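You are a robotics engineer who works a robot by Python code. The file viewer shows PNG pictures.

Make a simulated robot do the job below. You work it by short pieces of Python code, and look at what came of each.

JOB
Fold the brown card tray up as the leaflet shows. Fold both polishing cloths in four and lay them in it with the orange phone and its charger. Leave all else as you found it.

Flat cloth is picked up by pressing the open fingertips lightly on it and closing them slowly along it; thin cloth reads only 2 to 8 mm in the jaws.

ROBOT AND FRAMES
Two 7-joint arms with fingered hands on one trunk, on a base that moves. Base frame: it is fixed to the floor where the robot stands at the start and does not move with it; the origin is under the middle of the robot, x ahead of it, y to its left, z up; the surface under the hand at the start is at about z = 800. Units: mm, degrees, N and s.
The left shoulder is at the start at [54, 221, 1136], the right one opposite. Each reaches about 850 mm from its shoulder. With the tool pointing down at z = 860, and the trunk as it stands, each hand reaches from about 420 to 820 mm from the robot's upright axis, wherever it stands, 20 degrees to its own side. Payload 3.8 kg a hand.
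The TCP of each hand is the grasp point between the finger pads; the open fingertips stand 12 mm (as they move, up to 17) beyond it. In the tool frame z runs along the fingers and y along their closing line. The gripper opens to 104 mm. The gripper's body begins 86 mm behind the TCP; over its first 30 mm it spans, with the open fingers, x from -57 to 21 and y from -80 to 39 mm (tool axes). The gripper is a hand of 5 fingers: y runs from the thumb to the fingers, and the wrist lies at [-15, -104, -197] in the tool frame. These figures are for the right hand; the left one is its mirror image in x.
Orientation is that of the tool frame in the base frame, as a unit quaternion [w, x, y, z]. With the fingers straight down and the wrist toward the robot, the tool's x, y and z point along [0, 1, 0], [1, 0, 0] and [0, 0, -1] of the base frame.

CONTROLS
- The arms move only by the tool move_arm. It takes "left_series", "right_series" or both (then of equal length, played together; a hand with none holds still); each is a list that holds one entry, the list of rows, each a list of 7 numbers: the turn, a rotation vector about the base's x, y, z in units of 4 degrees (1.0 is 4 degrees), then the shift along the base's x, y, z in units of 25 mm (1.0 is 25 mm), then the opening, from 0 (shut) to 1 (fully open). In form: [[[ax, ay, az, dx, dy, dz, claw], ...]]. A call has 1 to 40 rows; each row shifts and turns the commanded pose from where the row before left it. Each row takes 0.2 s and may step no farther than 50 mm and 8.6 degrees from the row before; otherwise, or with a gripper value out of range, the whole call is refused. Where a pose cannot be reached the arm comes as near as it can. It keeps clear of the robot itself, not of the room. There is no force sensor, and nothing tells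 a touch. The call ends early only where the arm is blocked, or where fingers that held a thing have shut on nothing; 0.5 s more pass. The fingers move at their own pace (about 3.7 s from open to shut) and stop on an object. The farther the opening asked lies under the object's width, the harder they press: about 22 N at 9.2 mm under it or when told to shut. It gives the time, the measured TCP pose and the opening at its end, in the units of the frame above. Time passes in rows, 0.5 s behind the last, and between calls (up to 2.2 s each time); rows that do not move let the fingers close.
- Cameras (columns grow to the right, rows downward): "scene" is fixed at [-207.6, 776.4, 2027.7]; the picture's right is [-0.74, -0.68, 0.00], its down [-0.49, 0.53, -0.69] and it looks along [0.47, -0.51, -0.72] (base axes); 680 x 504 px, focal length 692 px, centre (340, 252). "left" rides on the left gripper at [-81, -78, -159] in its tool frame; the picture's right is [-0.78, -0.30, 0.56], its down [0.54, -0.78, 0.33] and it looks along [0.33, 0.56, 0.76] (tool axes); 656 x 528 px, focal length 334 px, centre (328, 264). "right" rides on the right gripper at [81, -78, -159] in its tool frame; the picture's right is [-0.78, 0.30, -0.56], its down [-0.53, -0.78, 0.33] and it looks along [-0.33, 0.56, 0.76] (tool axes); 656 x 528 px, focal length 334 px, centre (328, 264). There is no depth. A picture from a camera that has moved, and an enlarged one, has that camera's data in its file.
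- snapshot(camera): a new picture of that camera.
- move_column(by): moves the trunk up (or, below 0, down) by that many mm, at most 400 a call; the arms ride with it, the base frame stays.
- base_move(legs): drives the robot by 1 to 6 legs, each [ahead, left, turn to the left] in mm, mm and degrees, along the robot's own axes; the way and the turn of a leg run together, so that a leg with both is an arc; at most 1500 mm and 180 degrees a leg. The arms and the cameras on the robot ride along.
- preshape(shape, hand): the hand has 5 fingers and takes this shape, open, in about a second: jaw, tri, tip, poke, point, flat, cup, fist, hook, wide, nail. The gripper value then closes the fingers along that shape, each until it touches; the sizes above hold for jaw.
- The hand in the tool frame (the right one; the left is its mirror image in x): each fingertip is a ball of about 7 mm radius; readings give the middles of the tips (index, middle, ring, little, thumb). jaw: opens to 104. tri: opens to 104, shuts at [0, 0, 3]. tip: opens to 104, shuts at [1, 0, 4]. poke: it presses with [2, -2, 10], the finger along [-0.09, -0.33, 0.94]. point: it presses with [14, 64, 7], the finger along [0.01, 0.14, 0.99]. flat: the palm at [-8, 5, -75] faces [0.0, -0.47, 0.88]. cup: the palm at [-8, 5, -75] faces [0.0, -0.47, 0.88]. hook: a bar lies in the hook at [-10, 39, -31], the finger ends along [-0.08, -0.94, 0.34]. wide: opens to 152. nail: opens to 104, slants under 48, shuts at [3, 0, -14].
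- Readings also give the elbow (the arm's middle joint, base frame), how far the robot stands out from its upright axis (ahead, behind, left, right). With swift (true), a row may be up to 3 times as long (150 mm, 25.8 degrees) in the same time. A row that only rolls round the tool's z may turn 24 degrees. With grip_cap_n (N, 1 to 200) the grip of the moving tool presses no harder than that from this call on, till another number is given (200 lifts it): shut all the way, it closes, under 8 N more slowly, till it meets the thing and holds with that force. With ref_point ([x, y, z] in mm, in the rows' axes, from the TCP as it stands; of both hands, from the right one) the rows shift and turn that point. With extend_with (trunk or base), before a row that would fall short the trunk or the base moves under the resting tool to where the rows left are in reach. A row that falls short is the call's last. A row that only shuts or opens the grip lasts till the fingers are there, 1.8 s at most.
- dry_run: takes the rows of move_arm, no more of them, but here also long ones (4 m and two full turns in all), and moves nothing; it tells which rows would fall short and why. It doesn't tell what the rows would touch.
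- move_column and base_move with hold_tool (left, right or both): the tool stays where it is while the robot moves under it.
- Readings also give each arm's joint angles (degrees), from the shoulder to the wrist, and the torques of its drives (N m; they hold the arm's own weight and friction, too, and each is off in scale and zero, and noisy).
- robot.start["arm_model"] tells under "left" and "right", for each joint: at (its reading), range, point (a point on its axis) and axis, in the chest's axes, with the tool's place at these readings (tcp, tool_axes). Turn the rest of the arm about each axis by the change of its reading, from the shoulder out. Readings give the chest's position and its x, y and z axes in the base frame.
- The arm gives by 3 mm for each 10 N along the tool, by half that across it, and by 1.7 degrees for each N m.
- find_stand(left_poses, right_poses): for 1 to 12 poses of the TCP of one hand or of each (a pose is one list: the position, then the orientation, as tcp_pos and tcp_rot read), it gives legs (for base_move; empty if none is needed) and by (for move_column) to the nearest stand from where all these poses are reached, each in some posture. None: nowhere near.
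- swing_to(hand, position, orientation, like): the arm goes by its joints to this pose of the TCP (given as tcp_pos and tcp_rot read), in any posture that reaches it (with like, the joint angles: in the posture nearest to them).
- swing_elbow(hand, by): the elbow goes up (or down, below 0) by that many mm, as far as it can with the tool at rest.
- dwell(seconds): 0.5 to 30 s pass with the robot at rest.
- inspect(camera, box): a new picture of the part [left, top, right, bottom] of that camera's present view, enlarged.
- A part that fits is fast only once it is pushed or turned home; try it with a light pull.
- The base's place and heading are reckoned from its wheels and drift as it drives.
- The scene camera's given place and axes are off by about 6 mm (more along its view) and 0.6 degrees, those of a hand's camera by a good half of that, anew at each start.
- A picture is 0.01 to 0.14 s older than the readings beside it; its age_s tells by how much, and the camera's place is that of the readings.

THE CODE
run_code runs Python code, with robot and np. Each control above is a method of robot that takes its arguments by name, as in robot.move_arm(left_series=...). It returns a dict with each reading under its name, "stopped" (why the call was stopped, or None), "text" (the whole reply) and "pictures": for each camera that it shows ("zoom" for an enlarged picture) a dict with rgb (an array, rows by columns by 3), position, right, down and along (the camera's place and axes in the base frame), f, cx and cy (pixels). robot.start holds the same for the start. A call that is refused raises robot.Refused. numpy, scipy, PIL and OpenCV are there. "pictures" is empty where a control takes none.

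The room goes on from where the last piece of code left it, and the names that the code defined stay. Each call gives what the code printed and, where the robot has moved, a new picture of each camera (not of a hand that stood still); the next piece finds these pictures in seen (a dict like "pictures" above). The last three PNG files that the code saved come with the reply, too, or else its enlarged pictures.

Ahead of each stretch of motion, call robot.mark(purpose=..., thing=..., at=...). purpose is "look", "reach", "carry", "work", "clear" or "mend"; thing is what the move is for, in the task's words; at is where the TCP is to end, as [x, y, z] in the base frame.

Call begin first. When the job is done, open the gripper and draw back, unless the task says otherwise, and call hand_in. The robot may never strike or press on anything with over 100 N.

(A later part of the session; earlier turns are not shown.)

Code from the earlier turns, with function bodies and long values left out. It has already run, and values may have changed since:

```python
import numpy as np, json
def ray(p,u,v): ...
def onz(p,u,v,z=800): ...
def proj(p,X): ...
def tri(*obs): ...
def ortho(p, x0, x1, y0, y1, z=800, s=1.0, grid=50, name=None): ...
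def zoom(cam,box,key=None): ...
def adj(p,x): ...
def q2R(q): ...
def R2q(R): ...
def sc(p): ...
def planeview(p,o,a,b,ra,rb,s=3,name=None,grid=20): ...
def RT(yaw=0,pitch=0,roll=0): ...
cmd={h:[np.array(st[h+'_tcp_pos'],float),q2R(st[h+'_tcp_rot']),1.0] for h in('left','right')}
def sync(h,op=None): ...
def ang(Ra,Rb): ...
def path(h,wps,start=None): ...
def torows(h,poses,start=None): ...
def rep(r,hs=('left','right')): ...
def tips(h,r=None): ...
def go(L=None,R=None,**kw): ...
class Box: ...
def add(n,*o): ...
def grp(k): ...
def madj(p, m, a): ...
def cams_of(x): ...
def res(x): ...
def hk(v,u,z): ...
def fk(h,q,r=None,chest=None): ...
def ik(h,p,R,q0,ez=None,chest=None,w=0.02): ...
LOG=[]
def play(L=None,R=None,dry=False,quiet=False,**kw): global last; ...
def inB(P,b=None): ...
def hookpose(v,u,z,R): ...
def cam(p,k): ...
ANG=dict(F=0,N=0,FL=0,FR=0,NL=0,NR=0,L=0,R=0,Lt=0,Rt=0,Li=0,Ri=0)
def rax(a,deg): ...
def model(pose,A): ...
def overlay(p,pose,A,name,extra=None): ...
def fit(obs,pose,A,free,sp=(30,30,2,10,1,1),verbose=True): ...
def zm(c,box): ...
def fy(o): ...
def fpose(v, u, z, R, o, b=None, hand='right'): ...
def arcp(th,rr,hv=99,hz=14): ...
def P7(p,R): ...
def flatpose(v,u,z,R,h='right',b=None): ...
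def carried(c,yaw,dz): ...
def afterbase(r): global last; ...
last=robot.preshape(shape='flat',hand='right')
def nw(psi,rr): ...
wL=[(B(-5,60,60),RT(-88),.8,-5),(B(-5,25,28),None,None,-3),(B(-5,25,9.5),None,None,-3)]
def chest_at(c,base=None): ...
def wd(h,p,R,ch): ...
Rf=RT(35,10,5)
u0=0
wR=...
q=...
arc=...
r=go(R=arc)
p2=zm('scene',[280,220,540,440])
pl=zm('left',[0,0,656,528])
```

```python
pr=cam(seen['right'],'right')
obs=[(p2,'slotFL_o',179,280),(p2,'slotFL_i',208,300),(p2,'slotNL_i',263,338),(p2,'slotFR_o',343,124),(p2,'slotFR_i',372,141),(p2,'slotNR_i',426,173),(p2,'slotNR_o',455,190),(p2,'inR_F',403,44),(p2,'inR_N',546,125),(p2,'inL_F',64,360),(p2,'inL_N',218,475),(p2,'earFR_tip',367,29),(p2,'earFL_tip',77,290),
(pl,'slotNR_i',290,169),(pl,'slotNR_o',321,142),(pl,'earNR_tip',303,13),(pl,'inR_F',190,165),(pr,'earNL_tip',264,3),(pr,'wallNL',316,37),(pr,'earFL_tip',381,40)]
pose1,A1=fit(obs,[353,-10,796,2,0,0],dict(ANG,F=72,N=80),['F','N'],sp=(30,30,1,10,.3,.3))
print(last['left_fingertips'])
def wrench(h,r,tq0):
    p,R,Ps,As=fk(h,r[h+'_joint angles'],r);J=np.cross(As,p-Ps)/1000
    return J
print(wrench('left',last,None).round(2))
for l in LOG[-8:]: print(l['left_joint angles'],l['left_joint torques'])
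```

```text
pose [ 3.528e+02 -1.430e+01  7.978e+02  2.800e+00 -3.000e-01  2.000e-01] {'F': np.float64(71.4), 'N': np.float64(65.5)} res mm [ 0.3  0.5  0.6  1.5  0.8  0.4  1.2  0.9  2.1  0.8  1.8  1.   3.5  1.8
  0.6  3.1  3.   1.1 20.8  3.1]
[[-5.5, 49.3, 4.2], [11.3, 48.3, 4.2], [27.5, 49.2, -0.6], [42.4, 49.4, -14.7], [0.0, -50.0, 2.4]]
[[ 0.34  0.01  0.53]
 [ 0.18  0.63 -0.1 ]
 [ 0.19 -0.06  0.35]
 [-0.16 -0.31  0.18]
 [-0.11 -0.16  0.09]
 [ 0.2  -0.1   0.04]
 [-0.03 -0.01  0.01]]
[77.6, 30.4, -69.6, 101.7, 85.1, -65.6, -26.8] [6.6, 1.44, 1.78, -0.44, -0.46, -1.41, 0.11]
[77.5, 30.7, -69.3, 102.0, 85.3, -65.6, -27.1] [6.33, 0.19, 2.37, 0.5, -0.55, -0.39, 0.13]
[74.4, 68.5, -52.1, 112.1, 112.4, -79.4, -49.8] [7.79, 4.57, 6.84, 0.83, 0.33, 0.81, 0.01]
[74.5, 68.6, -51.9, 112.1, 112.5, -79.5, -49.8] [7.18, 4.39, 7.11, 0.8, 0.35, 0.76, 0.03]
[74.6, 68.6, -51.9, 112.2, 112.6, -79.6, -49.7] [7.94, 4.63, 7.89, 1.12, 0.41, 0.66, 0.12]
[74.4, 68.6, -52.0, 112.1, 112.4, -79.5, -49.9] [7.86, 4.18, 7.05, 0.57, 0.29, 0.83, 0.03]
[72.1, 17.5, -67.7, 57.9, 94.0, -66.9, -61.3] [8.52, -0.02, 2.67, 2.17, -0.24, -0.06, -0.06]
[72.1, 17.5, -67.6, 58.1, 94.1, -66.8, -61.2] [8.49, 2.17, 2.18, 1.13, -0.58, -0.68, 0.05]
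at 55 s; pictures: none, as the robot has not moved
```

```python
for i,l in enumerate(LOG): print(i,l['time'],l['right_joint angles'],l['right_joint torques'])
def Fest(h,a,b):
    p,R,Ps,As=fk(h,a[h+'_joint angles'],a);J=np.cross(As,p-Ps)/1000
    d=np.array(a[h+'_joint torques'])-np.array(b[h+'_joint torques']);w=1/np.array([1,1,.7,.7,.2,.2,.1])
    F=np.linalg.lstsq(J*w[:,None],d*w,rcond=None)[0];return F.round(1),(d-J@F).round(2)
i=[k for k,l in enumerate(LOG) if abs(l['time']-21.3)<.1][0]
print(Fest('right',LOG[i],LOG[i+1]))
```

```text
0 9.6 [-54.3, 141.4, 44.8, 106.8, 42.8, -59.2, 100.0] [13.43, 2.01, 6.26, -1.09, -0.41, -0.07, 0.08]
1 11.6 [-47.7, 135.6, 45.5, 110.8, 57.3, -55.2, 90.0] [15.78, 3.94, 10.0, -0.91, -0.49, 0.43, 0.06]
2 14.6 [-42.2, 134.2, 46.8, 112.3, 71.8, -58.2, 83.0] [15.62, 3.51, 9.52, -1.11, -0.66, 0.92, -0.17]
3 15.5 [-45.2, 135.8, 47.8, 107.5, 72.0, -56.6, 80.4] [16.83, 1.63, 8.68, -3.85, -1.19, 0.23, 0.06]
4 17.0 [-37.8, 134.0, 50.8, 107.2, 81.0, -61.4, 72.8] [13.84, 2.5, 7.85, -2.62, -0.48, 0.15, 0.0]
5 21.3 [-40.3, 134.5, 50.7, 113.2, 85.8, -63.2, 75.9] [11.03, 2.38, 5.46, 0.28, 0.83, -0.28, -0.12]
6 23.3 [-44.2, 138.8, 51.6, 101.3, 89.9, -61.3, 68.0] [14.74, 2.48, 7.05, -2.9, -0.47, 0.28, -0.03]
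7 27.9 [-43.0, 138.5, 50.7, 102.6, 89.6, -62.0, 71.5] [14.73, 1.53, 7.0, -2.65, -0.39, 0.25, 0.05]
8 32.5 [-47.7, 143.0, 52.9, 99.6, 83.2, -62.6, 81.9] [15.34, 1.85, 7.28, -3.03, -0.45, 0.2, -0.06]
9 35.4 [-65.9, 146.7, 80.5, 109.8, 72.6, -73.4, 69.8] [15.14, -0.19, 8.2, -1.26, -0.38, 0.31, 0.0]
10 38.2 [-61.1, 146.8, 72.7, 113.9, 72.3, -70.6, 79.0] [14.8, -0.18, 8.36, -1.18, -0.45, 0.07, 0.01]
11 42.5 [-35.5, 65.0, 80.8, 136.2, 92.6, -84.9, 10.5] [2.78, 7.62, 6.04, -0.76, -0.22, 0.78, 0.07]
12 49.5 [-13.2, 29.3, -24.5, 131.4, 16.7, -51.4, 5.6] [4.97, 0.91, 3.06, 8.31, -0.2, 1.89, -0.07]
13 54.8 [-8.3, 29.6, -22.1, 139.5, 20.2, -62.9, 7.8] [4.45, 2.14, 2.61, 6.59, 0.09, 0.96, 0.03]
(array([-6.5,  0.7, -4. ]), array([-0.62, -0.7 ,  0.37,  0.13, -0.02, -0.04,  0.04]))
at 55 s; pictures: none, as the robot has not moved
```

```python
B=BT=Box((352.8,-14.3),2.8,794)
robot.mark(purpose='mend',thing='brown card tray: hold the base harder after it slid',at=B(-10,25,16).tolist())
pl0=cmd['left'][0].copy()
r=go(L=[(pl0+[0,0,13],None,None,-1),(B(-10,25,23),RT(-87.2),None,-2),(B(-10,25,10),None,None,-2),(B(-10,25,0),None,None,-2)],R=[(nw(55,56),None,1,-7)])
print(inB(tips('left')));print(inB(tips('right')));print(r['left_fingertips'])
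```

```text
t 57.4 stopped: None
left [341.7   8.9 810.3] err [ 0.1 -1.3 16.3] [-0.8 -0.8 -0.2] open 82.1 q [73.6, 12.8, -66.1, 48.4, 94.2, -67.9, -65.8] tq [2.67, -0.38, -1.65, -0.55, -1.06, 0.1, -0.28]
right [130.2 -67.2 809.6] err [-0.5  0.3  0.9] [ 0.2 -0.3  0.3] open 96.1 q [-1.6, 28.4, -21.9, 134.7, 24.0, -64.6, 6.6] tq [5.49, 1.34, 2.93, 6.76, -0.07, 1.08, 0.03]
[[-15.6 -25.7  12.7]
 [  1.2 -23.2  13.6]
 [ 17.4 -25.6  18. ]
 [ 32.1 -25.6  32.3]
 [ -9.8  73.7  13.2]]
[[-1.533e+02  1.330e+01  5.810e+01]
 [-1.326e+02  1.000e-01  5.300e+01]
 [-1.277e+02 -2.300e+01  5.340e+01]
 [-1.355e+02 -5.530e+01  5.980e+01]
 [-2.050e+02  1.350e+01  7.510e+01]]
[[-5.5, 49.3, 4.2], [11.2, 46.8, 3.5], [27.5, 49.2, -0.6], [42.4, 49.4, -14.7], [0.0, -50.0, 2.4]]
at 57 s; pictures: scene, right, left
```

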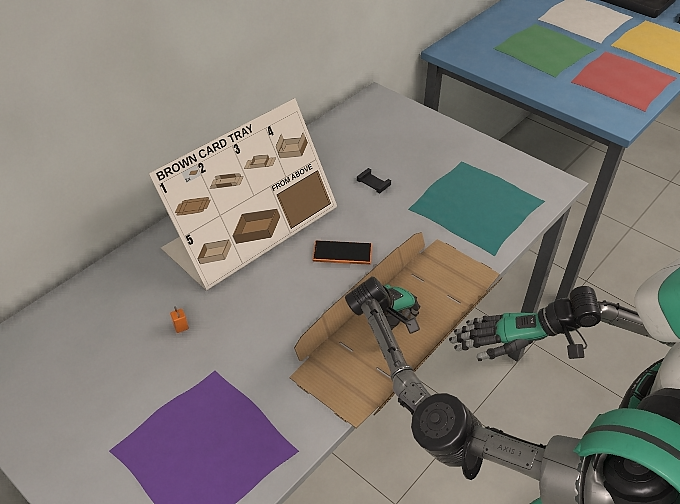

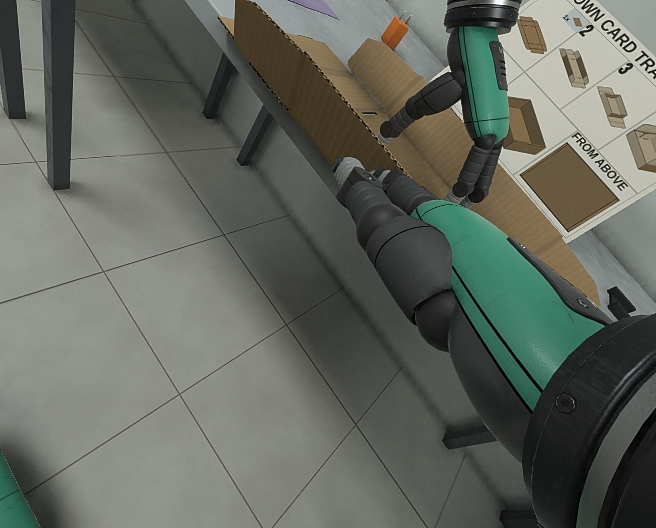

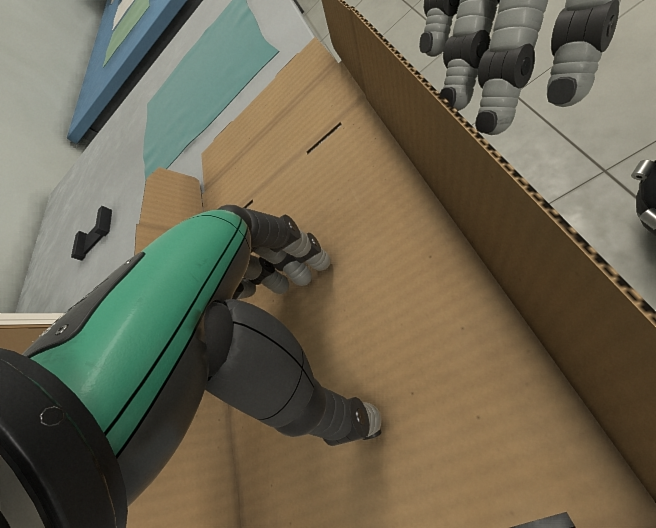

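```python
pl=cam(seen['left'],'left');pr=cam(seen['right'],'right')
overlay(pl,pose1,dict(A1,N=80),'a.png',tips('right'));overlay(pr,pose1,dict(A1,N=80),'b.png',tips('left'))
p2=zm('scene',[330,370,410,440]);overlay(p2,pose1,dict(A1,N=80),'c.png')
```

```text
at 57 s; pictures: a.png, b.png, c.png
```

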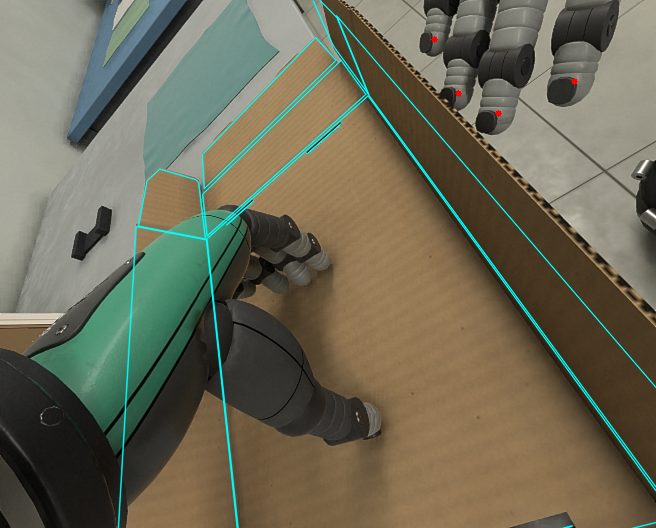

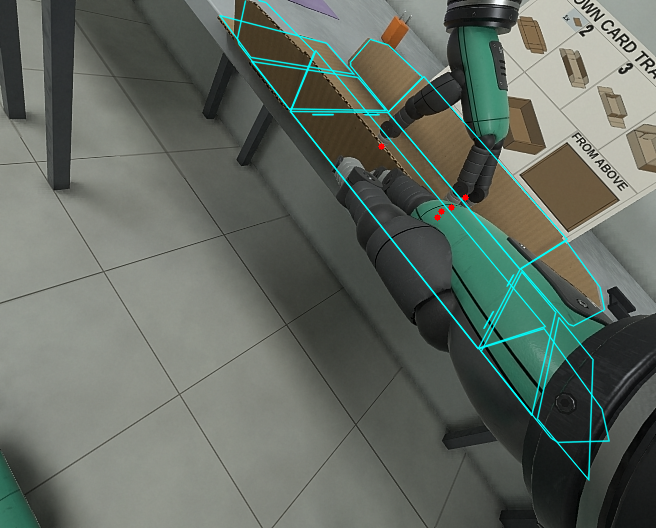

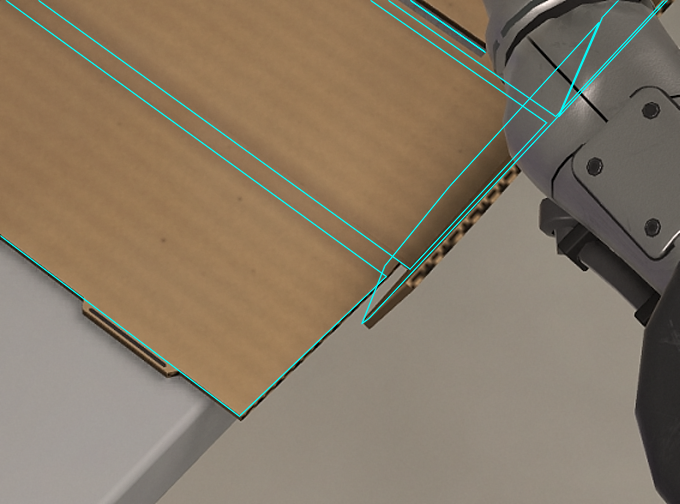

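```python
arc=[(nw(p,rr),None,1,-1) for p,rr in[(68,50),(84,48),(100,48),(116,48),(131,48),(145,48),(157,48),(165,48),(170,48)]]
robot.mark(purpose='work',thing='brown card tray: crease near long wall',at=arc[-1][0].tolist())
r=go(L=[(cmd['left'][0]-[0,0,3],None,None,-1)],R=arc);print(inB(tips('right')))
p2=zm('scene',[280,220,540,440])
```

```text
t 59.7 stopped: None
left [342.2  10.2 810.3] err [ 0.6  0.  19.3] [-0.4 -1.3  0.3] open 81.9 q [73.6, 12.4, -66.1, 47.4, 93.8, -67.5, -66.0] tq [1.28, -4.85, -3.31, -0.4, -0.51, -1.81, 0.05]
right [207.  -61.9 784.5] err [-3.   1.7 13.4] [ 1.8 -4.5  0.4] open 96.1 q [8.1, 24.0, -23.2, 118.1, 27.8, -55.6, -0.8] tq [5.11, 3.42, 2.87, -1.49, -1.06, -0.77, 0.44]
[[ -79.9   13.9   39.6]
 [ -57.9    2.1   37.7]
 [ -55.   -19.6   39.5]
 [ -62.1  -54.8   40.9]
 [-132.7   13.7   52.6]]
at 60 s; pictures: scene, right, 127_zoom.png
```

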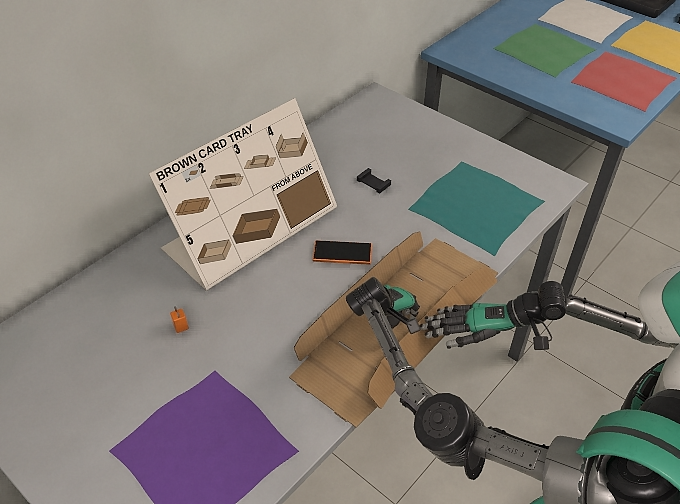

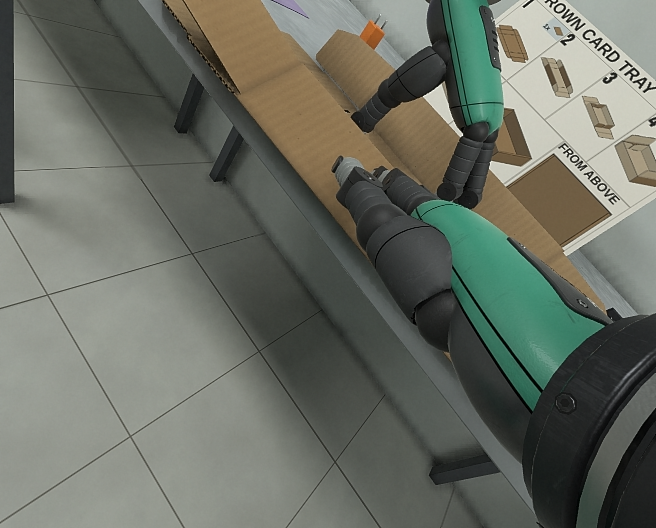

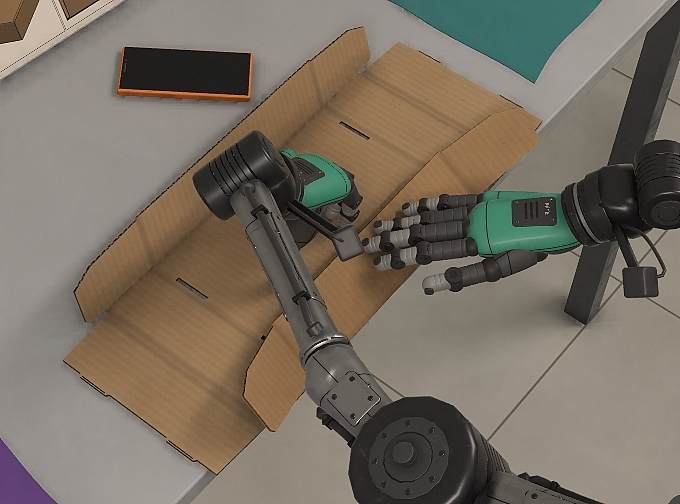

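```python
print(Fest('right',LOG[-1],LOG[-2]),last['right_fingertips'])
pl=zm('left',[200,0,656,400]);p3=zm('scene',[340,330,440,420]);p4=zm('scene',[420,240,520,320])
```

```text
(array([  5.3,   0.6, -15. ]), array([ 3.95, -0.17,  1.1 , -1.72, -0.01, -0.39,  0.67])) [[11.7, 96.1, -24.8], [-10.2, 107.7, -21.3], [-29.9, 99.3, -26.7], [-55.4, 75.9, -36.1], [41.1, 56.0, -46.8]]
at 60 s; pictures: 129_zoom.png, 130_zoom.png, 131_zoom.png
```

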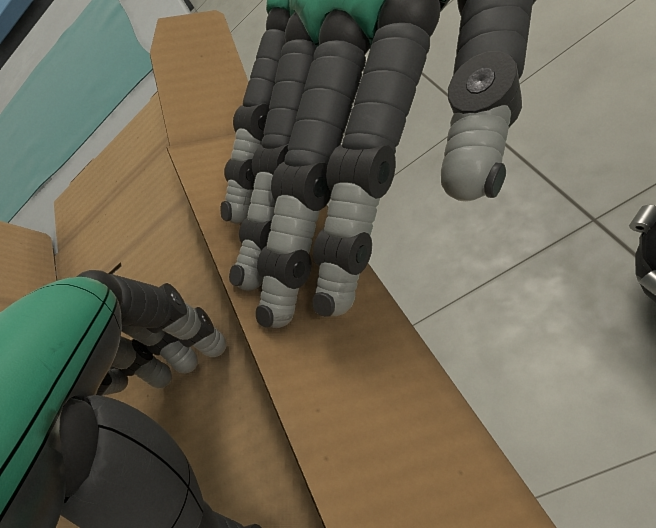

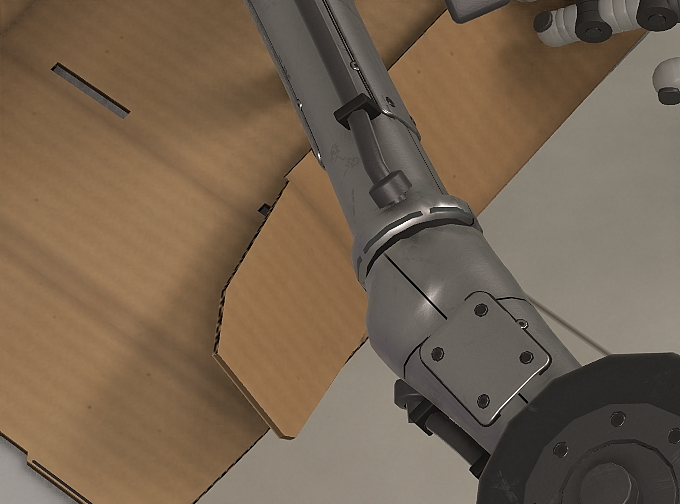

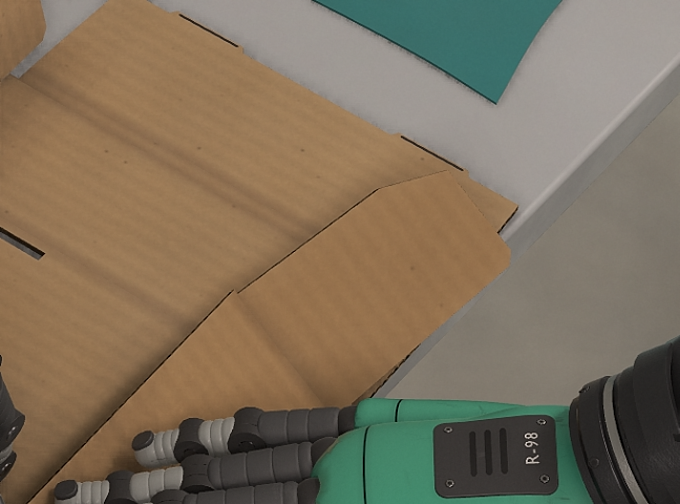

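```python
arc=[(nw(p,rr),None,1,-1) for p,rr in[(150,48),(130,48),(108,49),(86,50),(66,53),(56,60)]]
arc+=[(flatpose(-135,-60,120,Rf),None,1,-3)]
robot.mark(purpose='clear',thing='brown card tray: near long wall',at=arc[-1][0].tolist())
r=go(L=[(cmd['left'][0]+[0,0,6],None,None,-3)],R=arc)
last=robot.preshape(shape='jaw',hand='right')
p2=zm('scene',[280,220,540,440]);pl=zm('left',[0,0,656,528])
```

```text
t 62.0 stopped: None
left [343.1   9.3 810.4] err [ 1.5 -0.9 13.4] [-0.6 -0.6  0.1] open 82.1 q [73.6, 12.5, -65.9, 47.9, 94.0, -68.0, -65.5] tq [4.65, -0.81, -0.76, 0.42, -0.81, -1.15, -0.09]
right [ 129.8 -126.8  879.3] err [0.  0.8 1.5] [ 0.1 -0.2 -0. ] open 96.1 q [-1.6, 34.9, -6.3, 143.2, 40.2, -73.3, 5.7] tq [5.98, 3.35, 3.7, 5.28, -0.07, 0.96, 0.1]
at 63 s; pictures: scene, right, 134_zoom.png, 135_zoom.png
```

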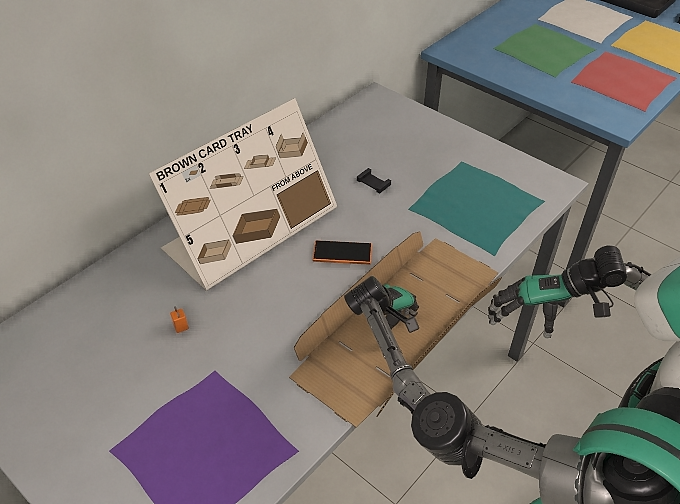

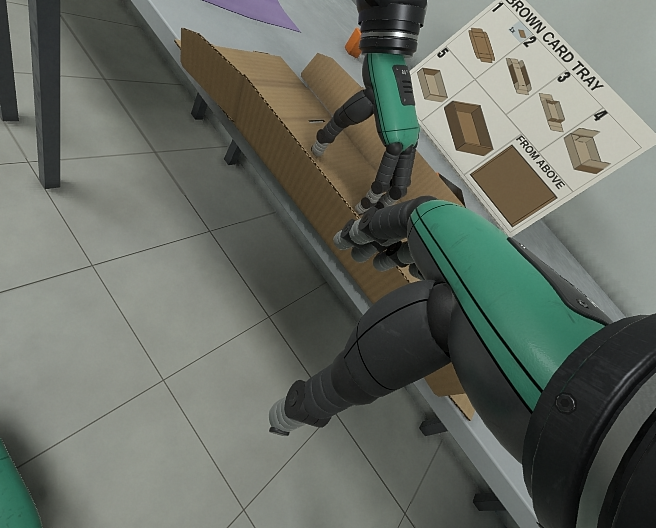

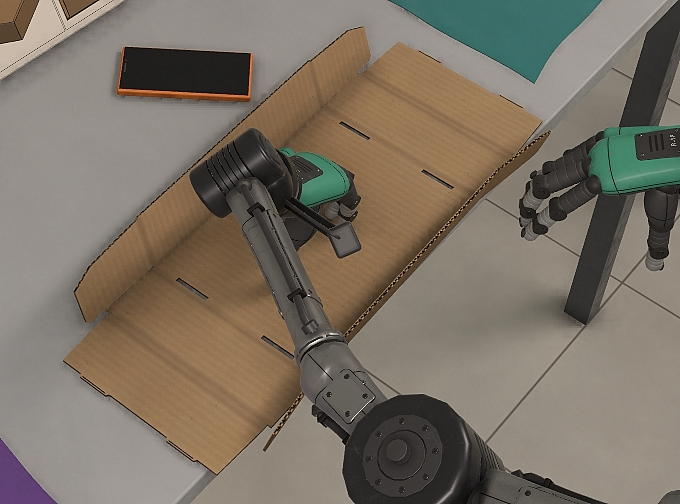

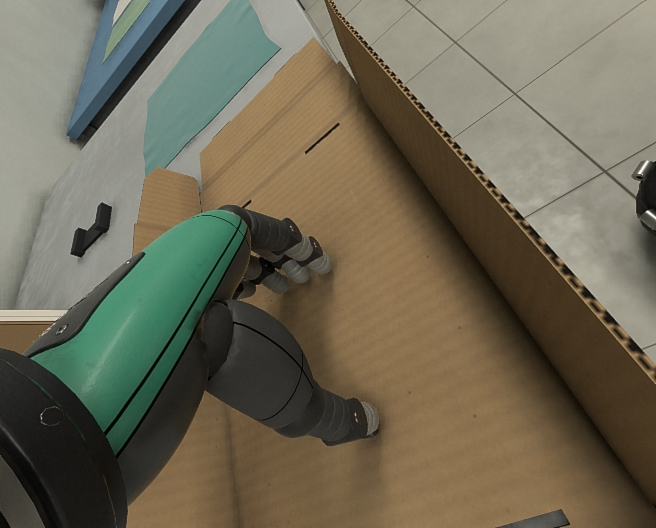

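```python
pr=zm('right',[170,10,370,170])
```

```text
at 63 s; pictures: 137_zoom.png
```

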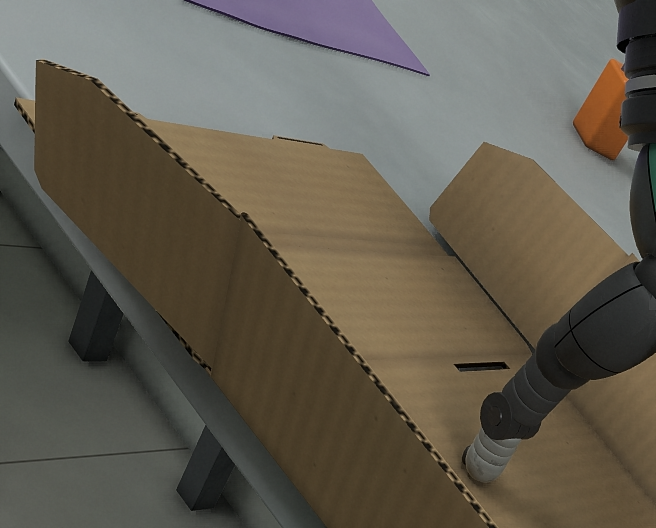

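```python
obs=[(p2,'slotFL_o',177,278),(p2,'slotFL_i',207,298),(p2,'slotNL_i',262,336),(p2,'slotFR_o',340,122),(p2,'slotFR_i',368,139),(p2,'slotNR_i',423,170),(p2,'slotNR_o',452,188),(p2,'inR_F',400,42),(p2,'inR_N',543,122),(p2,'inL_F',63,360),(p2,'inL_N',217,473),(p2,'earFR_tip',364,27),(p2,'earFL_tip',75,289),(p2,'earNR_tip',549,131),
(pl,'slotNR_i',305,153),(pl,'slotNR_o',339,124),(pl,'inR_F',200,151),(pl,'earFR_tip',158,167),(pl,'wallNR',393,73),(pr,'earNL_tip',42,60),(pr,'earNL_ch',97,77),(pr,'wallNL',248,213),(pr,'earFL_tip',485,142),(pr,'earFL_ch',535,160),(pr,'inL_F',363,154),(pr,'inL_N',17,98)]
pose1,A1=fit(obs,[355,-14,796,3,0,0],dict(ANG,F=72,N=70),['F','N','NL','NR','FL','FR'],sp=(30,30,1,10,.3,.3))
```

```text
pose [ 3.558e+02 -1.440e+01  7.975e+02  3.300e+00 -1.000e-01  2.000e-01] {'F': np.float64(76.0), 'N': np.float64(78.6), 'NL': np.float64(-6.6), 'NR': np.float64(-5.6), 'FL': np.float64(-1.2), 'FR': np.float64(-1.3)} res mm [ 1.4  1.4  1.3  1.3  1.6  0.7  1.2  0.4  1.2  0.6  1.9  1.2  4.3  0.9
  1.   0.7  4.2  0.9 63.2  0.3  1.   0.4  1.8  1.5  2.3  1.1]
at 63 s; pictures: none, as the robot has not moved
```

```python
B=BT=Box((355.8,-14.4),3.2,794)
TH=np.array([0,-59.5,2.2])
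def earpt(sv,su,phi,rho=62,a=38,al0=75,off=11.5):
    al=np.radians(al0+0.075*phi*np.cos(np.radians(phi)));p=np.radians(phi)
    w=np.array([sv*np.cos(al),0,np.sin(al)]);n=np.array([-sv*np.sin(al),0,np.cos(al)]);e=np.array([0,su,0.])
    d=np.cos(p)*e+np.sin(p)*n;m=-np.sin(p)*e+np.cos(p)*n
    return np.array([sv*99,su*136.5,6])+a*w+rho*d-off*m
def tp(vuz,R): return B(*vuz)-R@TH
def earpath(sv,su,R,start=-6):
    s=earpt(sv,su,start)+[sv*12,0,0]
    app=[(tp(s+[0,0,50],R),R,1,40),(tp(s,R),None,1,-2)]
    arc=[(tp(earpt(sv,su,p),R),None,1,-1) for p in(5,25,45,65,85,105,123,139,151,157,157,157,157)]
    e=earpt(sv,su,152);out=[(tp(e+[0,0,18],R),None,1,-1),(tp(e+[0,0,50],R),None,1,-1)]
    return app,arc,out
for p in(0,45,90,157):print(earpt(1,-1,p).round())
print(last['right_fingertips'])
Re=RT(20,30)
app,arc,out=earpath(1,-1,Re)
pre=[(tp([-80,-170,125],Re),RT(25,22),1,40)]
go(R=pre+app+arc+out,dry=True)
```

```text
[ 120. -198.   40.]
[  72. -188.   51.]
[  49. -148.   59.]
[ 84. -84.  55.]
[[6.9, 61.4, 2.3], [-11.1, 61.9, 3.0], [-28.1, 65.7, -2.2], [-44.5, 63.3, -21.6], [9.4, -52.9, 3.9]]
every row is in reach
right fingertips at the last pose, as now bent (base frame): [[534.0, -56.0, 961.0], [542.0, -71.0, 960.0], [547.0, -88.0, 964.0], [540.0, -107.0, 980.0], [439.0, -93.0, 902.0]]
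at 63 s; pictures: scene
```

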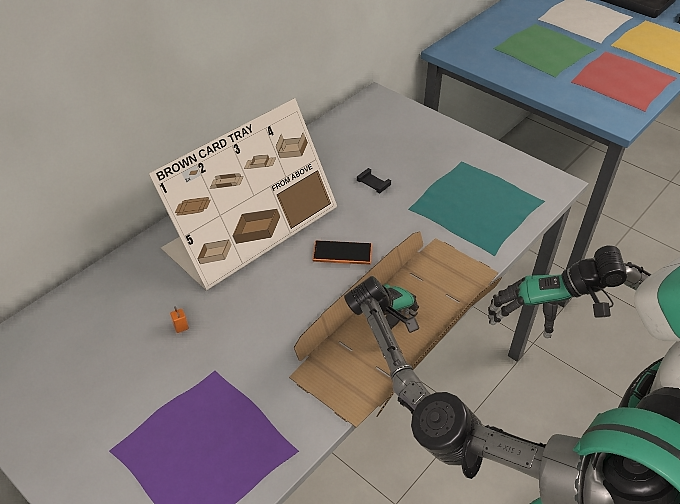

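```python
Re=RT(3,30)
app,arc,out=earpath(-1,-1,Re,start=-10)
s=earpt(-1,-1,-10)+[-18,0,3]
wp=[(tp(s,Re),Re,1,-6)]+arc+out
r=go(R=wp,dry=True)
if 'every row' in r['text']:
    robot.mark(purpose='work',thing='brown card tray: fold near right ear in',at=arc[-1][0].tolist())
    r=go(R=wp);print(inB(tips('right')))
    p2=zm('scene',[380,215,540,335])
```

```text
every row is in reach
right fingertips at the last pose, as now bent (base frame): [[384.0, -94.0, 962.0], [386.0, -111.0, 960.0], [386.0, -128.0, 964.0], [374.0, -145.0, 980.0], [282.0, -102.0, 902.0]]
t 67.8 stopped: None
right [ 332.  -102.4  933.9] err [0.4 0.8 1.2] [-0.1 -0.1  0.2] open 101.2 q [25.3, 13.7, -24.4, 117.5, -9.8, -66.8, 29.1] tq [11.55, -0.03, 2.67, 6.1, -0.48, 1.11, -0.01]
[[  22.2  -80.6  167.5]
 [  23.7  -97.4  165.5]
 [  22.5 -113.4  170.5]
 [  11.5 -129.1  184.9]
 [ -80.8  -86.4  108. ]]
at 69 s; pictures: scene, right, 142_zoom.png
```

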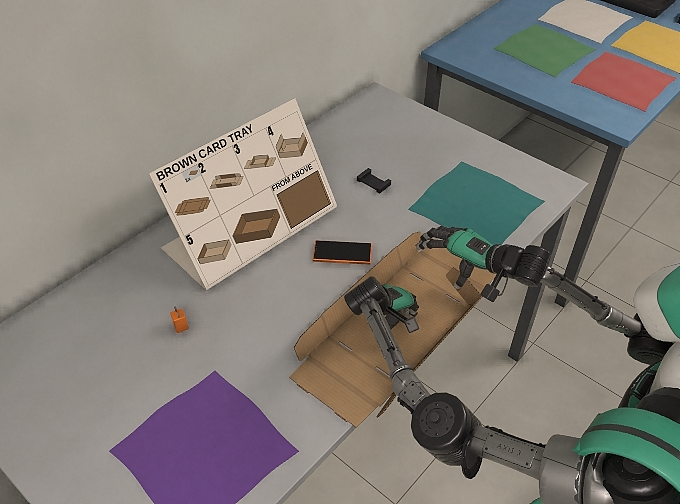

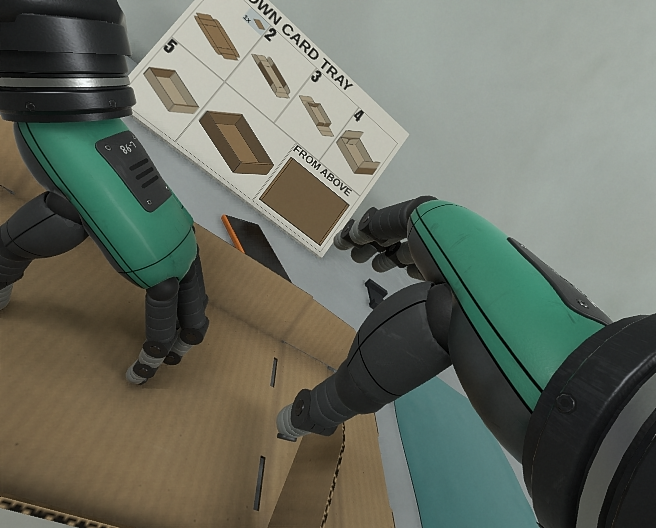

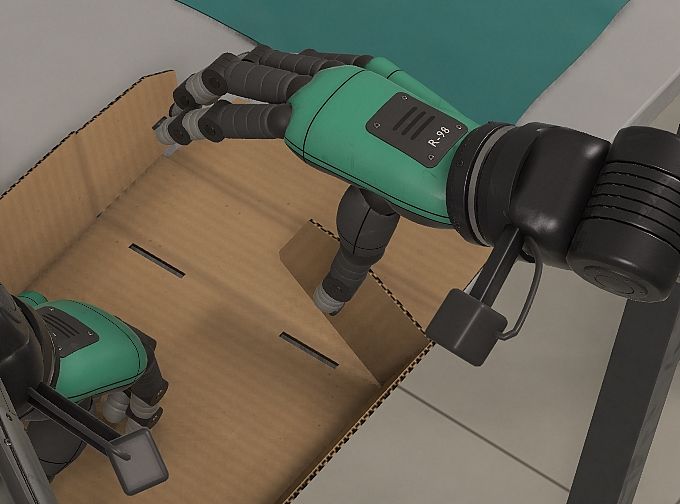

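```python
obs=[(p2,'earNR_tip',310,220),(p2,'earNR_in',279,255),(p2,'wallNR',433,341),(p2,'slotFR_o',131,245),(p2,'slotFR_i',184,276),(p2,'slotNR_i',281,334),(p2,'slotNR_o',337,367),(p2,'earFR_tip',174,71),(p2,'wallFR',72,133)]
pose1,A1=fit(obs,pose1,dict(A1,NR=75),['F','N','NR'],sp=(3,3,1,1,.3,.3))
Re=RT(20,30)
app,arc,out=earpath(1,-1,Re)
wp=app+arc+out
r=go(R=wp,dry=True)
if 'every row' in r['text']:
    robot.mark(purpose='work',thing='brown card tray: fold far right ear in',at=arc[-1][0].tolist())
    r=go(R=wp);print(inB(tips('right')))
    p2=zm('scene',[380,215,540,335]);pl=zm('left',[130,0,430,240])
```

```text
pose [ 3.566e+02 -1.370e+01  7.975e+02  3.100e+00 -3.000e-01  1.000e-01] {'F': np.float64(72.9), 'N': np.float64(70.0), 'NR': np.float64(79.9)} res mm [1.8 2.2 0.5 0.2 0.5 0.  0.6 1.1 1.4]
every row is in reach
right fingertips at the last pose, as now bent (base frame): [[534.0, -56.0, 961.0], [542.0, -71.0, 960.0], [546.0, -87.0, 964.0], [540.0, -106.0, 979.0], [440.0, -97.0, 903.0]]
t 76.7 stopped: None
right [488.5 -79.1 933.6] err [1.  0.6 0.9] [-0.1 -0.3  0. ] open 94.5 q [52.9, 12.8, -27.2, 74.0, 23.0, -43.1, 6.5] tq [17.04, -0.08, 4.33, 6.17, -0.1, 1.23, 0.08]
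[[ 175.8  -51.6  167.4]
 [ 182.   -67.3  165.4]
 [ 185.6  -83.   170.4]
 [ 179.5 -101.2  184.8]
 [  81.   -86.5  108.9]]
at 78 s; pictures: scene, right, 146_zoom.png, 147_zoom.png
```

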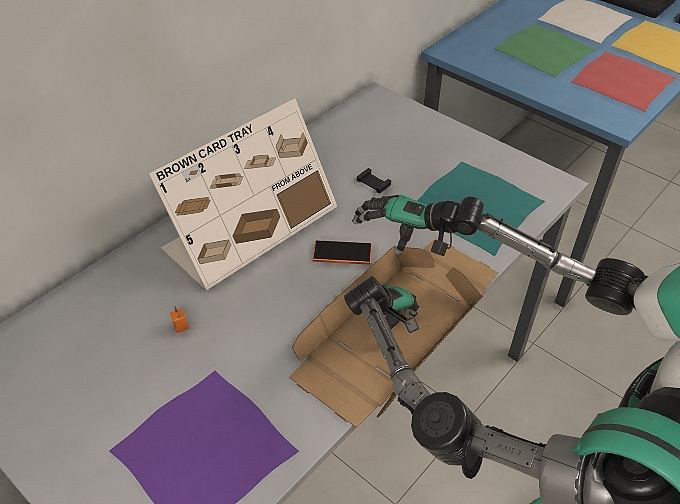

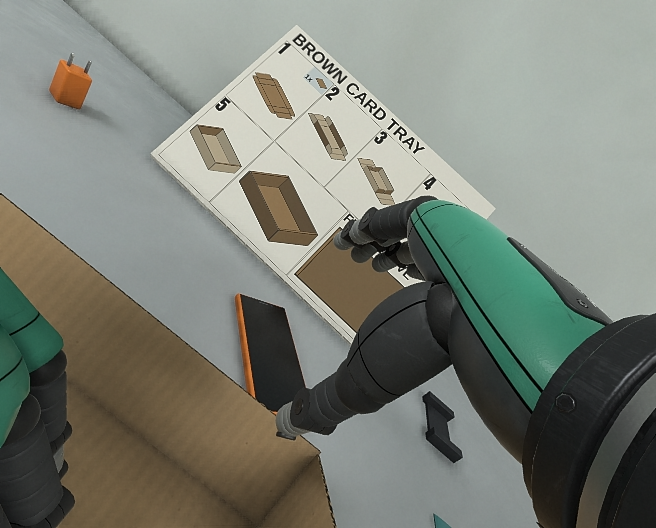

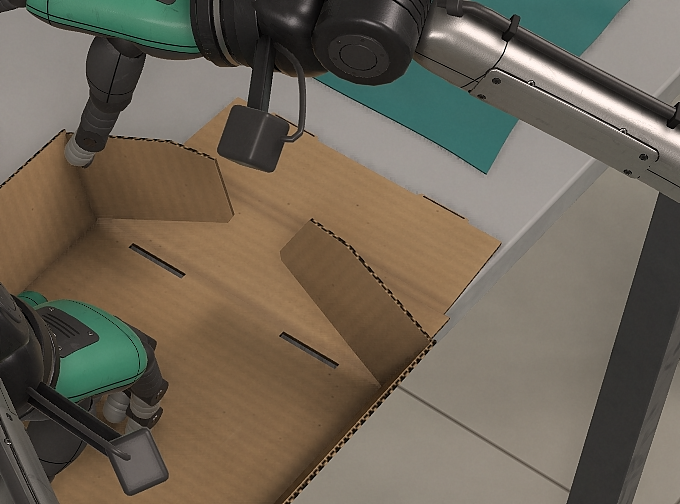

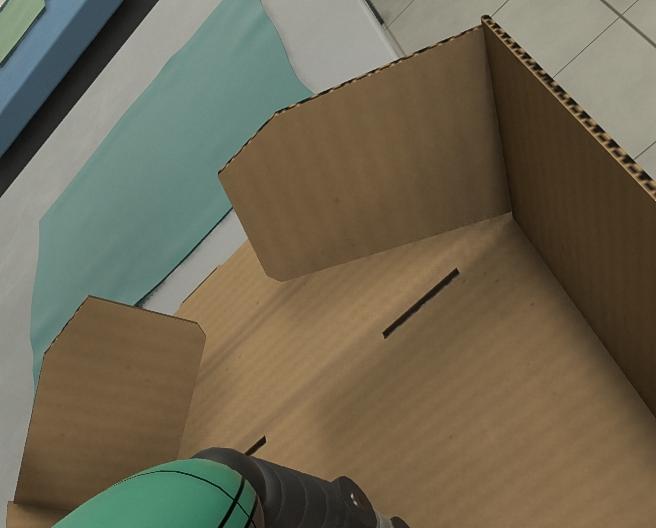

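```python
pr=cam(seen['right'],'right')
obs=[(p2,'earNR_tip',310,220),(p2,'earNR_in',279,255),(p2,'wallNR',433,341),(p2,'slotFR_o',131,245),(p2,'slotFR_i',184,276),(p2,'slotNR_i',281,334),(p2,'slotNR_o',337,367),(p2,'earFR_tip',214,160),(p2,'earFR_in',232,215),(p2,'wallFR',66,131),(p2,'inR_N',501,243),
(pl,'wallNR',481,17),(pl,'earNR_tip',219,175),(pl,'earNR_ch',277,117),(pl,'earFR_tip',89,297),(pl,'earFR_ch',45,353),(pl,'wallFR',9,502),(pl,'slotNR_o',458,271),(pl,'slotNR_i',384,335),(pr,'wallFR',319,455)]
pose1,A1=fit(obs,pose1,dict(A1,FR=75),['F','N','NR','FR'],sp=(3,3,1,1,.3,.3))
```

```text
pose [ 3.559e+02 -1.240e+01  7.989e+02  3.000e+00 -5.000e-01 -1.000e-01] {'F': np.float64(65.7), 'N': np.float64(69.5), 'NR': np.float64(79.8), 'FR': np.float64(78.2)} res mm [1.6 2.7 0.7 0.3 0.4 0.2 0.4 1.3 0.9 1.7 1.1 1.7 2.5 0.2 1.5 1.6 3.2 0.7
 0.9 1.6]
at 78 s; pictures: none, as the robot has not moved
```

```python
B=Box((356,-13.5),3.0,794);B2=Box((328,-15),1.9,794)
pl0=cmd['left'][0].copy();Rp=RT(-85.6)
Rl=RT(-3,30)
wL=[(B(-10,25,22),None,None,-1),(B(-80,25,22),Rp,None,-3),(B(-119.5,25,22),None,None,-4),(B(-108,30,40),None,None,-1),(B(-100,60,100),RT(-75,5),.85,-2),(B2(-100,190,120),RT(-30,22),1,-7)]
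wR=[(B(20,-130,130),RT(75,8),.8,-9),(B2(-3,-70,95),RT(88,0),.8,-4),(B2(-3,-28,40),RT(92),.8,-3),(B2(-3,-28,18),None,.8,-1),(B2(-3,-28,6),None,.8,-2)]
r=go(L=wL,R=wR,dry=True)
if 'every row' in r['text']:
    robot.mark(purpose='work',thing='brown card tray: draw it back over the table edge, change the holding hand',at=wR[-1][0].tolist())
    r=go(L=wL,R=wR);print(inB(tips('right'),B2))
    p2=zm('scene',[280,220,540,440])
```

```text
every row is in reach
left fingertips at the last pose, as now bent (base frame): [[256.0, 144.0, 928.0], [267.0, 157.0, 930.0], [273.0, 172.0, 934.0], [277.0, 188.0, 948.0], [182.0, 195.0, 895.0]]
right fingertips at the last pose, as now bent (base frame): [[318.0, 16.0, 799.0], [335.0, 17.0, 797.0], [351.0, 19.0, 801.0], [367.0, 16.0, 820.0], [328.0, -101.0, 799.0]]
t 85.4 stopped: None
left [221.2 170.9 915.8] err [-0.6 -0.7  1.8] [-0.  -0.1  0. ] open 102.7 q [48.1, 78.7, -55.0, 130.5, 43.4, -30.8, 36.5] tq [6.6, 7.64, 7.46, 2.11, -0.38, 1.33, 0.01]
right [327.9 -40.2 810.9] err [ 2.   2.9 10.9] [ 0.7 -0.3  0.2] open 82.1 q [60.9, 13.7, -41.3, 57.7, 73.8, -80.5, -66.7] tq [6.73, 1.69, -0.23, 0.1, -1.3, 0.31, -0.15]
[[ -7.1  23.9  13.2]
 [ 10.   22.1  13.1]
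 [ 26.2  23.8  17.6]
 [ 40.3  20.6  31.6]
 [ -1.3 -75.4  13.7]]
at 85 s; pictures: scene, right, left, 151_zoom.png
```

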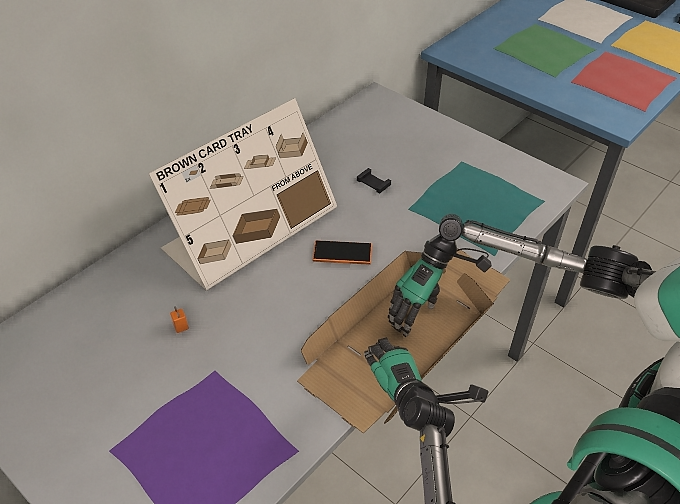

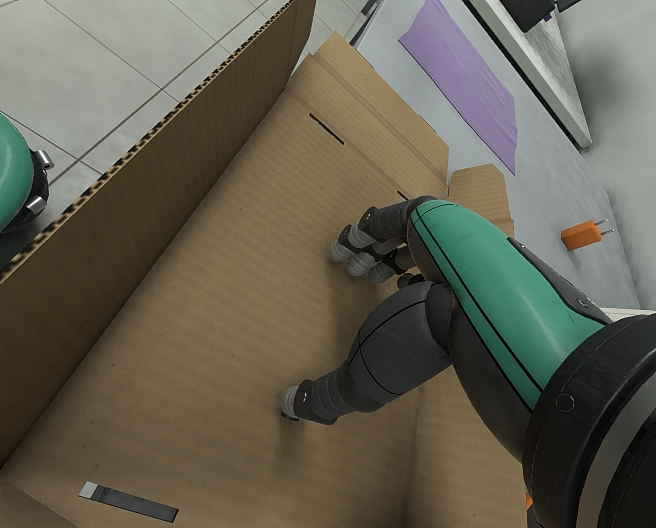

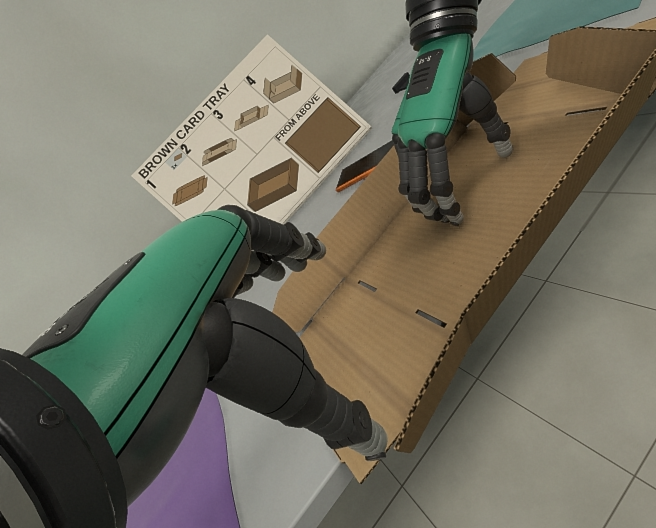

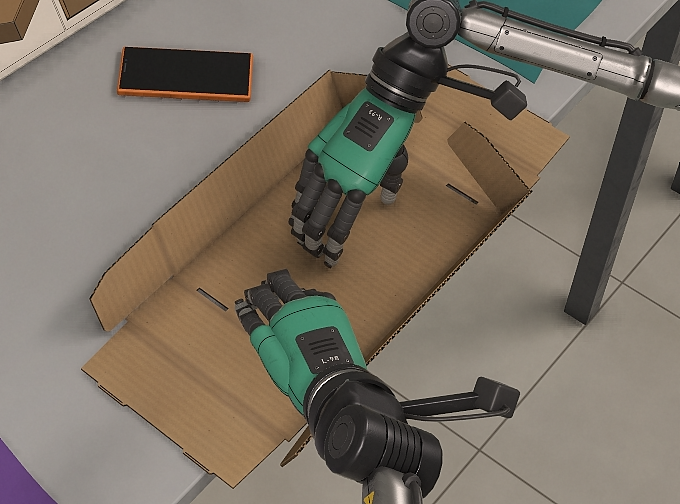

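```python
pl=cam(seen['left'],'left');pr=cam(seen['right'],'right')
obs=[(p2,'slotFL_o',198,289),(p2,'slotFL_i',227,309),(p2,'slotNR_i',448,184),(p2,'slotNR_o',477,203),(p2,'inR_N',569,136),(p2,'inL_F',81,369),(p2,'inL_N',235,487),(p2,'earFL_tip',91,297),(p2,'wallFR',329,71),(p2,'wallNR',530,189),(p2,'earNR_tip',464,123),(p2,'earNL_tip',290,455),(p2,'wallFL',153,226),
(pr,'slotNL_o',310,114),(pr,'slotNL_i',343,143),(pr,'slotNR_o',81,489),(pr,'slotNR_i',177,516),(pr,'inL_N',334,32),(pl,'slotNL_o',446,325),(pl,'slotNL_i',416,311),(pl,'inL_N',358,483),(pl,'earNL_tip',396,445)]
pose1,A1=fit(obs,[328,-15,797,2,0,0],A1,['F','N','NR','NL'],sp=(30,30,1,10,.3,.3))
B=BT=Box(pose1[:2],pose1[3],794)
Re=RT(0,30)
def earpath2(sv,su,R,start,al0):
    e=lambda p:earpt(sv,su,p,al0=al0)
    s=e(start)+[sv*14,0,0]
    app=[(tp(s+[0,0,50],R),R,1,40),(tp(s,R),None,1,-2)]
    arc=[(tp(e(p),R),None,1,-1) for p in(5,25,45,65,85,105,123,139,150,155,155,155,155)]
    out=[(tp(e(150)+[0,0,18],R),None,1,-1),(tp(e(150)+[0,0,48],R),None,1,-1)]
    return app+arc+out
wpN=earpath2(-1,1,Re,-10,73);wpF=earpath2(1,1,RT(-18,30),-6,71)
go(L=wpN+wpF,dry=True) if len(path('left',wpN+wpF))<=40 else (go(L=wpN,dry=True),print(len(path('left',wpN+wpF))))
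```

```text
pose [ 3.305e+02 -1.780e+01  7.970e+02  2.200e+00  3.000e-01  3.000e-01] {'F': np.float64(66.3), 'N': np.float64(71.7), 'NR': np.float64(78.1), 'NL': np.float64(-5.3)} res mm [0.8 1.6 1.2 0.2 0.6 0.9 1.6 3.2 1.7 0.4 0.3 4.7 0.4 3.2 3.8 8.8 9.2 4.
 2.7 1.9 1.  3.9]
every row is in reach
left fingertips at the last pose, as now bent (base frame): [[348.0, 61.0, 959.0], [350.0, 78.0, 959.0], [349.0, 95.0, 963.0], [335.0, 109.0, 975.0], [247.0, 67.0, 902.0]]
44
at 85 s; pictures: scene
```

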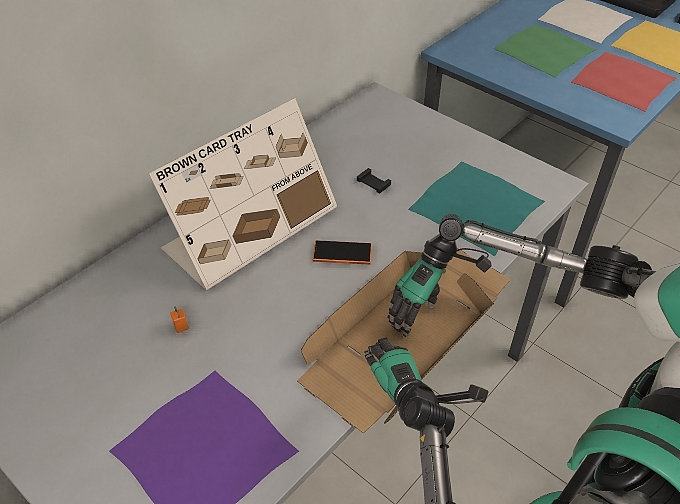

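```python
pose1,A1=fit([x for x in obs if x[0] is not pr],[328,-15,797,2,0,0],A1,['F','N','NR','NL'],sp=(30,30,1,10,.3,.3))
B=BT=Box(pose1[:2],pose1[3],794)
wpN=earpath2(-1,1,Re,-10,73);wpF=earpath2(1,1,RT(-18,30),-6,71)
robot.mark(purpose='work',thing='brown card tray: fold near left ear in',at=wpN[-3][0].tolist())
r=go(L=wpN)
if not r['bad']:
    robot.mark(purpose='work',thing='brown card tray: fold far left ear in',at=wpF[-3][0].tolist())
    r=go(L=wpF)
p2=zm('scene',[280,220,540,440]);pr=zm('right',[200,0,540,270])
```

```text
pose [ 3.313e+02 -1.940e+01  7.953e+02  2.000e+00  1.000e-01  2.000e-01] {'F': np.float64(65.9), 'N': np.float64(71.4), 'NR': np.float64(78.4), 'NL': np.float64(-6.1)} res mm [0.5 1.1 0.9 0.4 0.1 0.9 0.9 2.6 1.8 0.6 0.4 5.2 0.9 1.8 0.8 1.6 1.8]
t 90.9 stopped: None
left [298.1  66.  932.1] err [-1.  -0.3  0.1] [ 0.1 -0.3 -0.1] open 100.0 q [51.0, 36.2, -59.1, 120.3, -3.8, -76.3, 65.5] tq [9.12, 0.88, 6.91, 4.38, -0.68, 0.53, 0.0]
t 95.9 stopped: None
left [456.6  57.  933.5] err [-0.8  0.6  0.8] [ 0.1 -0.2  0.1] open 97.6 q [63.3, 25.6, -54.6, 80.5, 23.3, -40.0, 34.9] tq [11.78, 0.32, 6.69, 5.24, -0.38, 1.35, 0.07]
at 97 s; pictures: scene, left, 157_zoom.png, 158_zoom.png
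```

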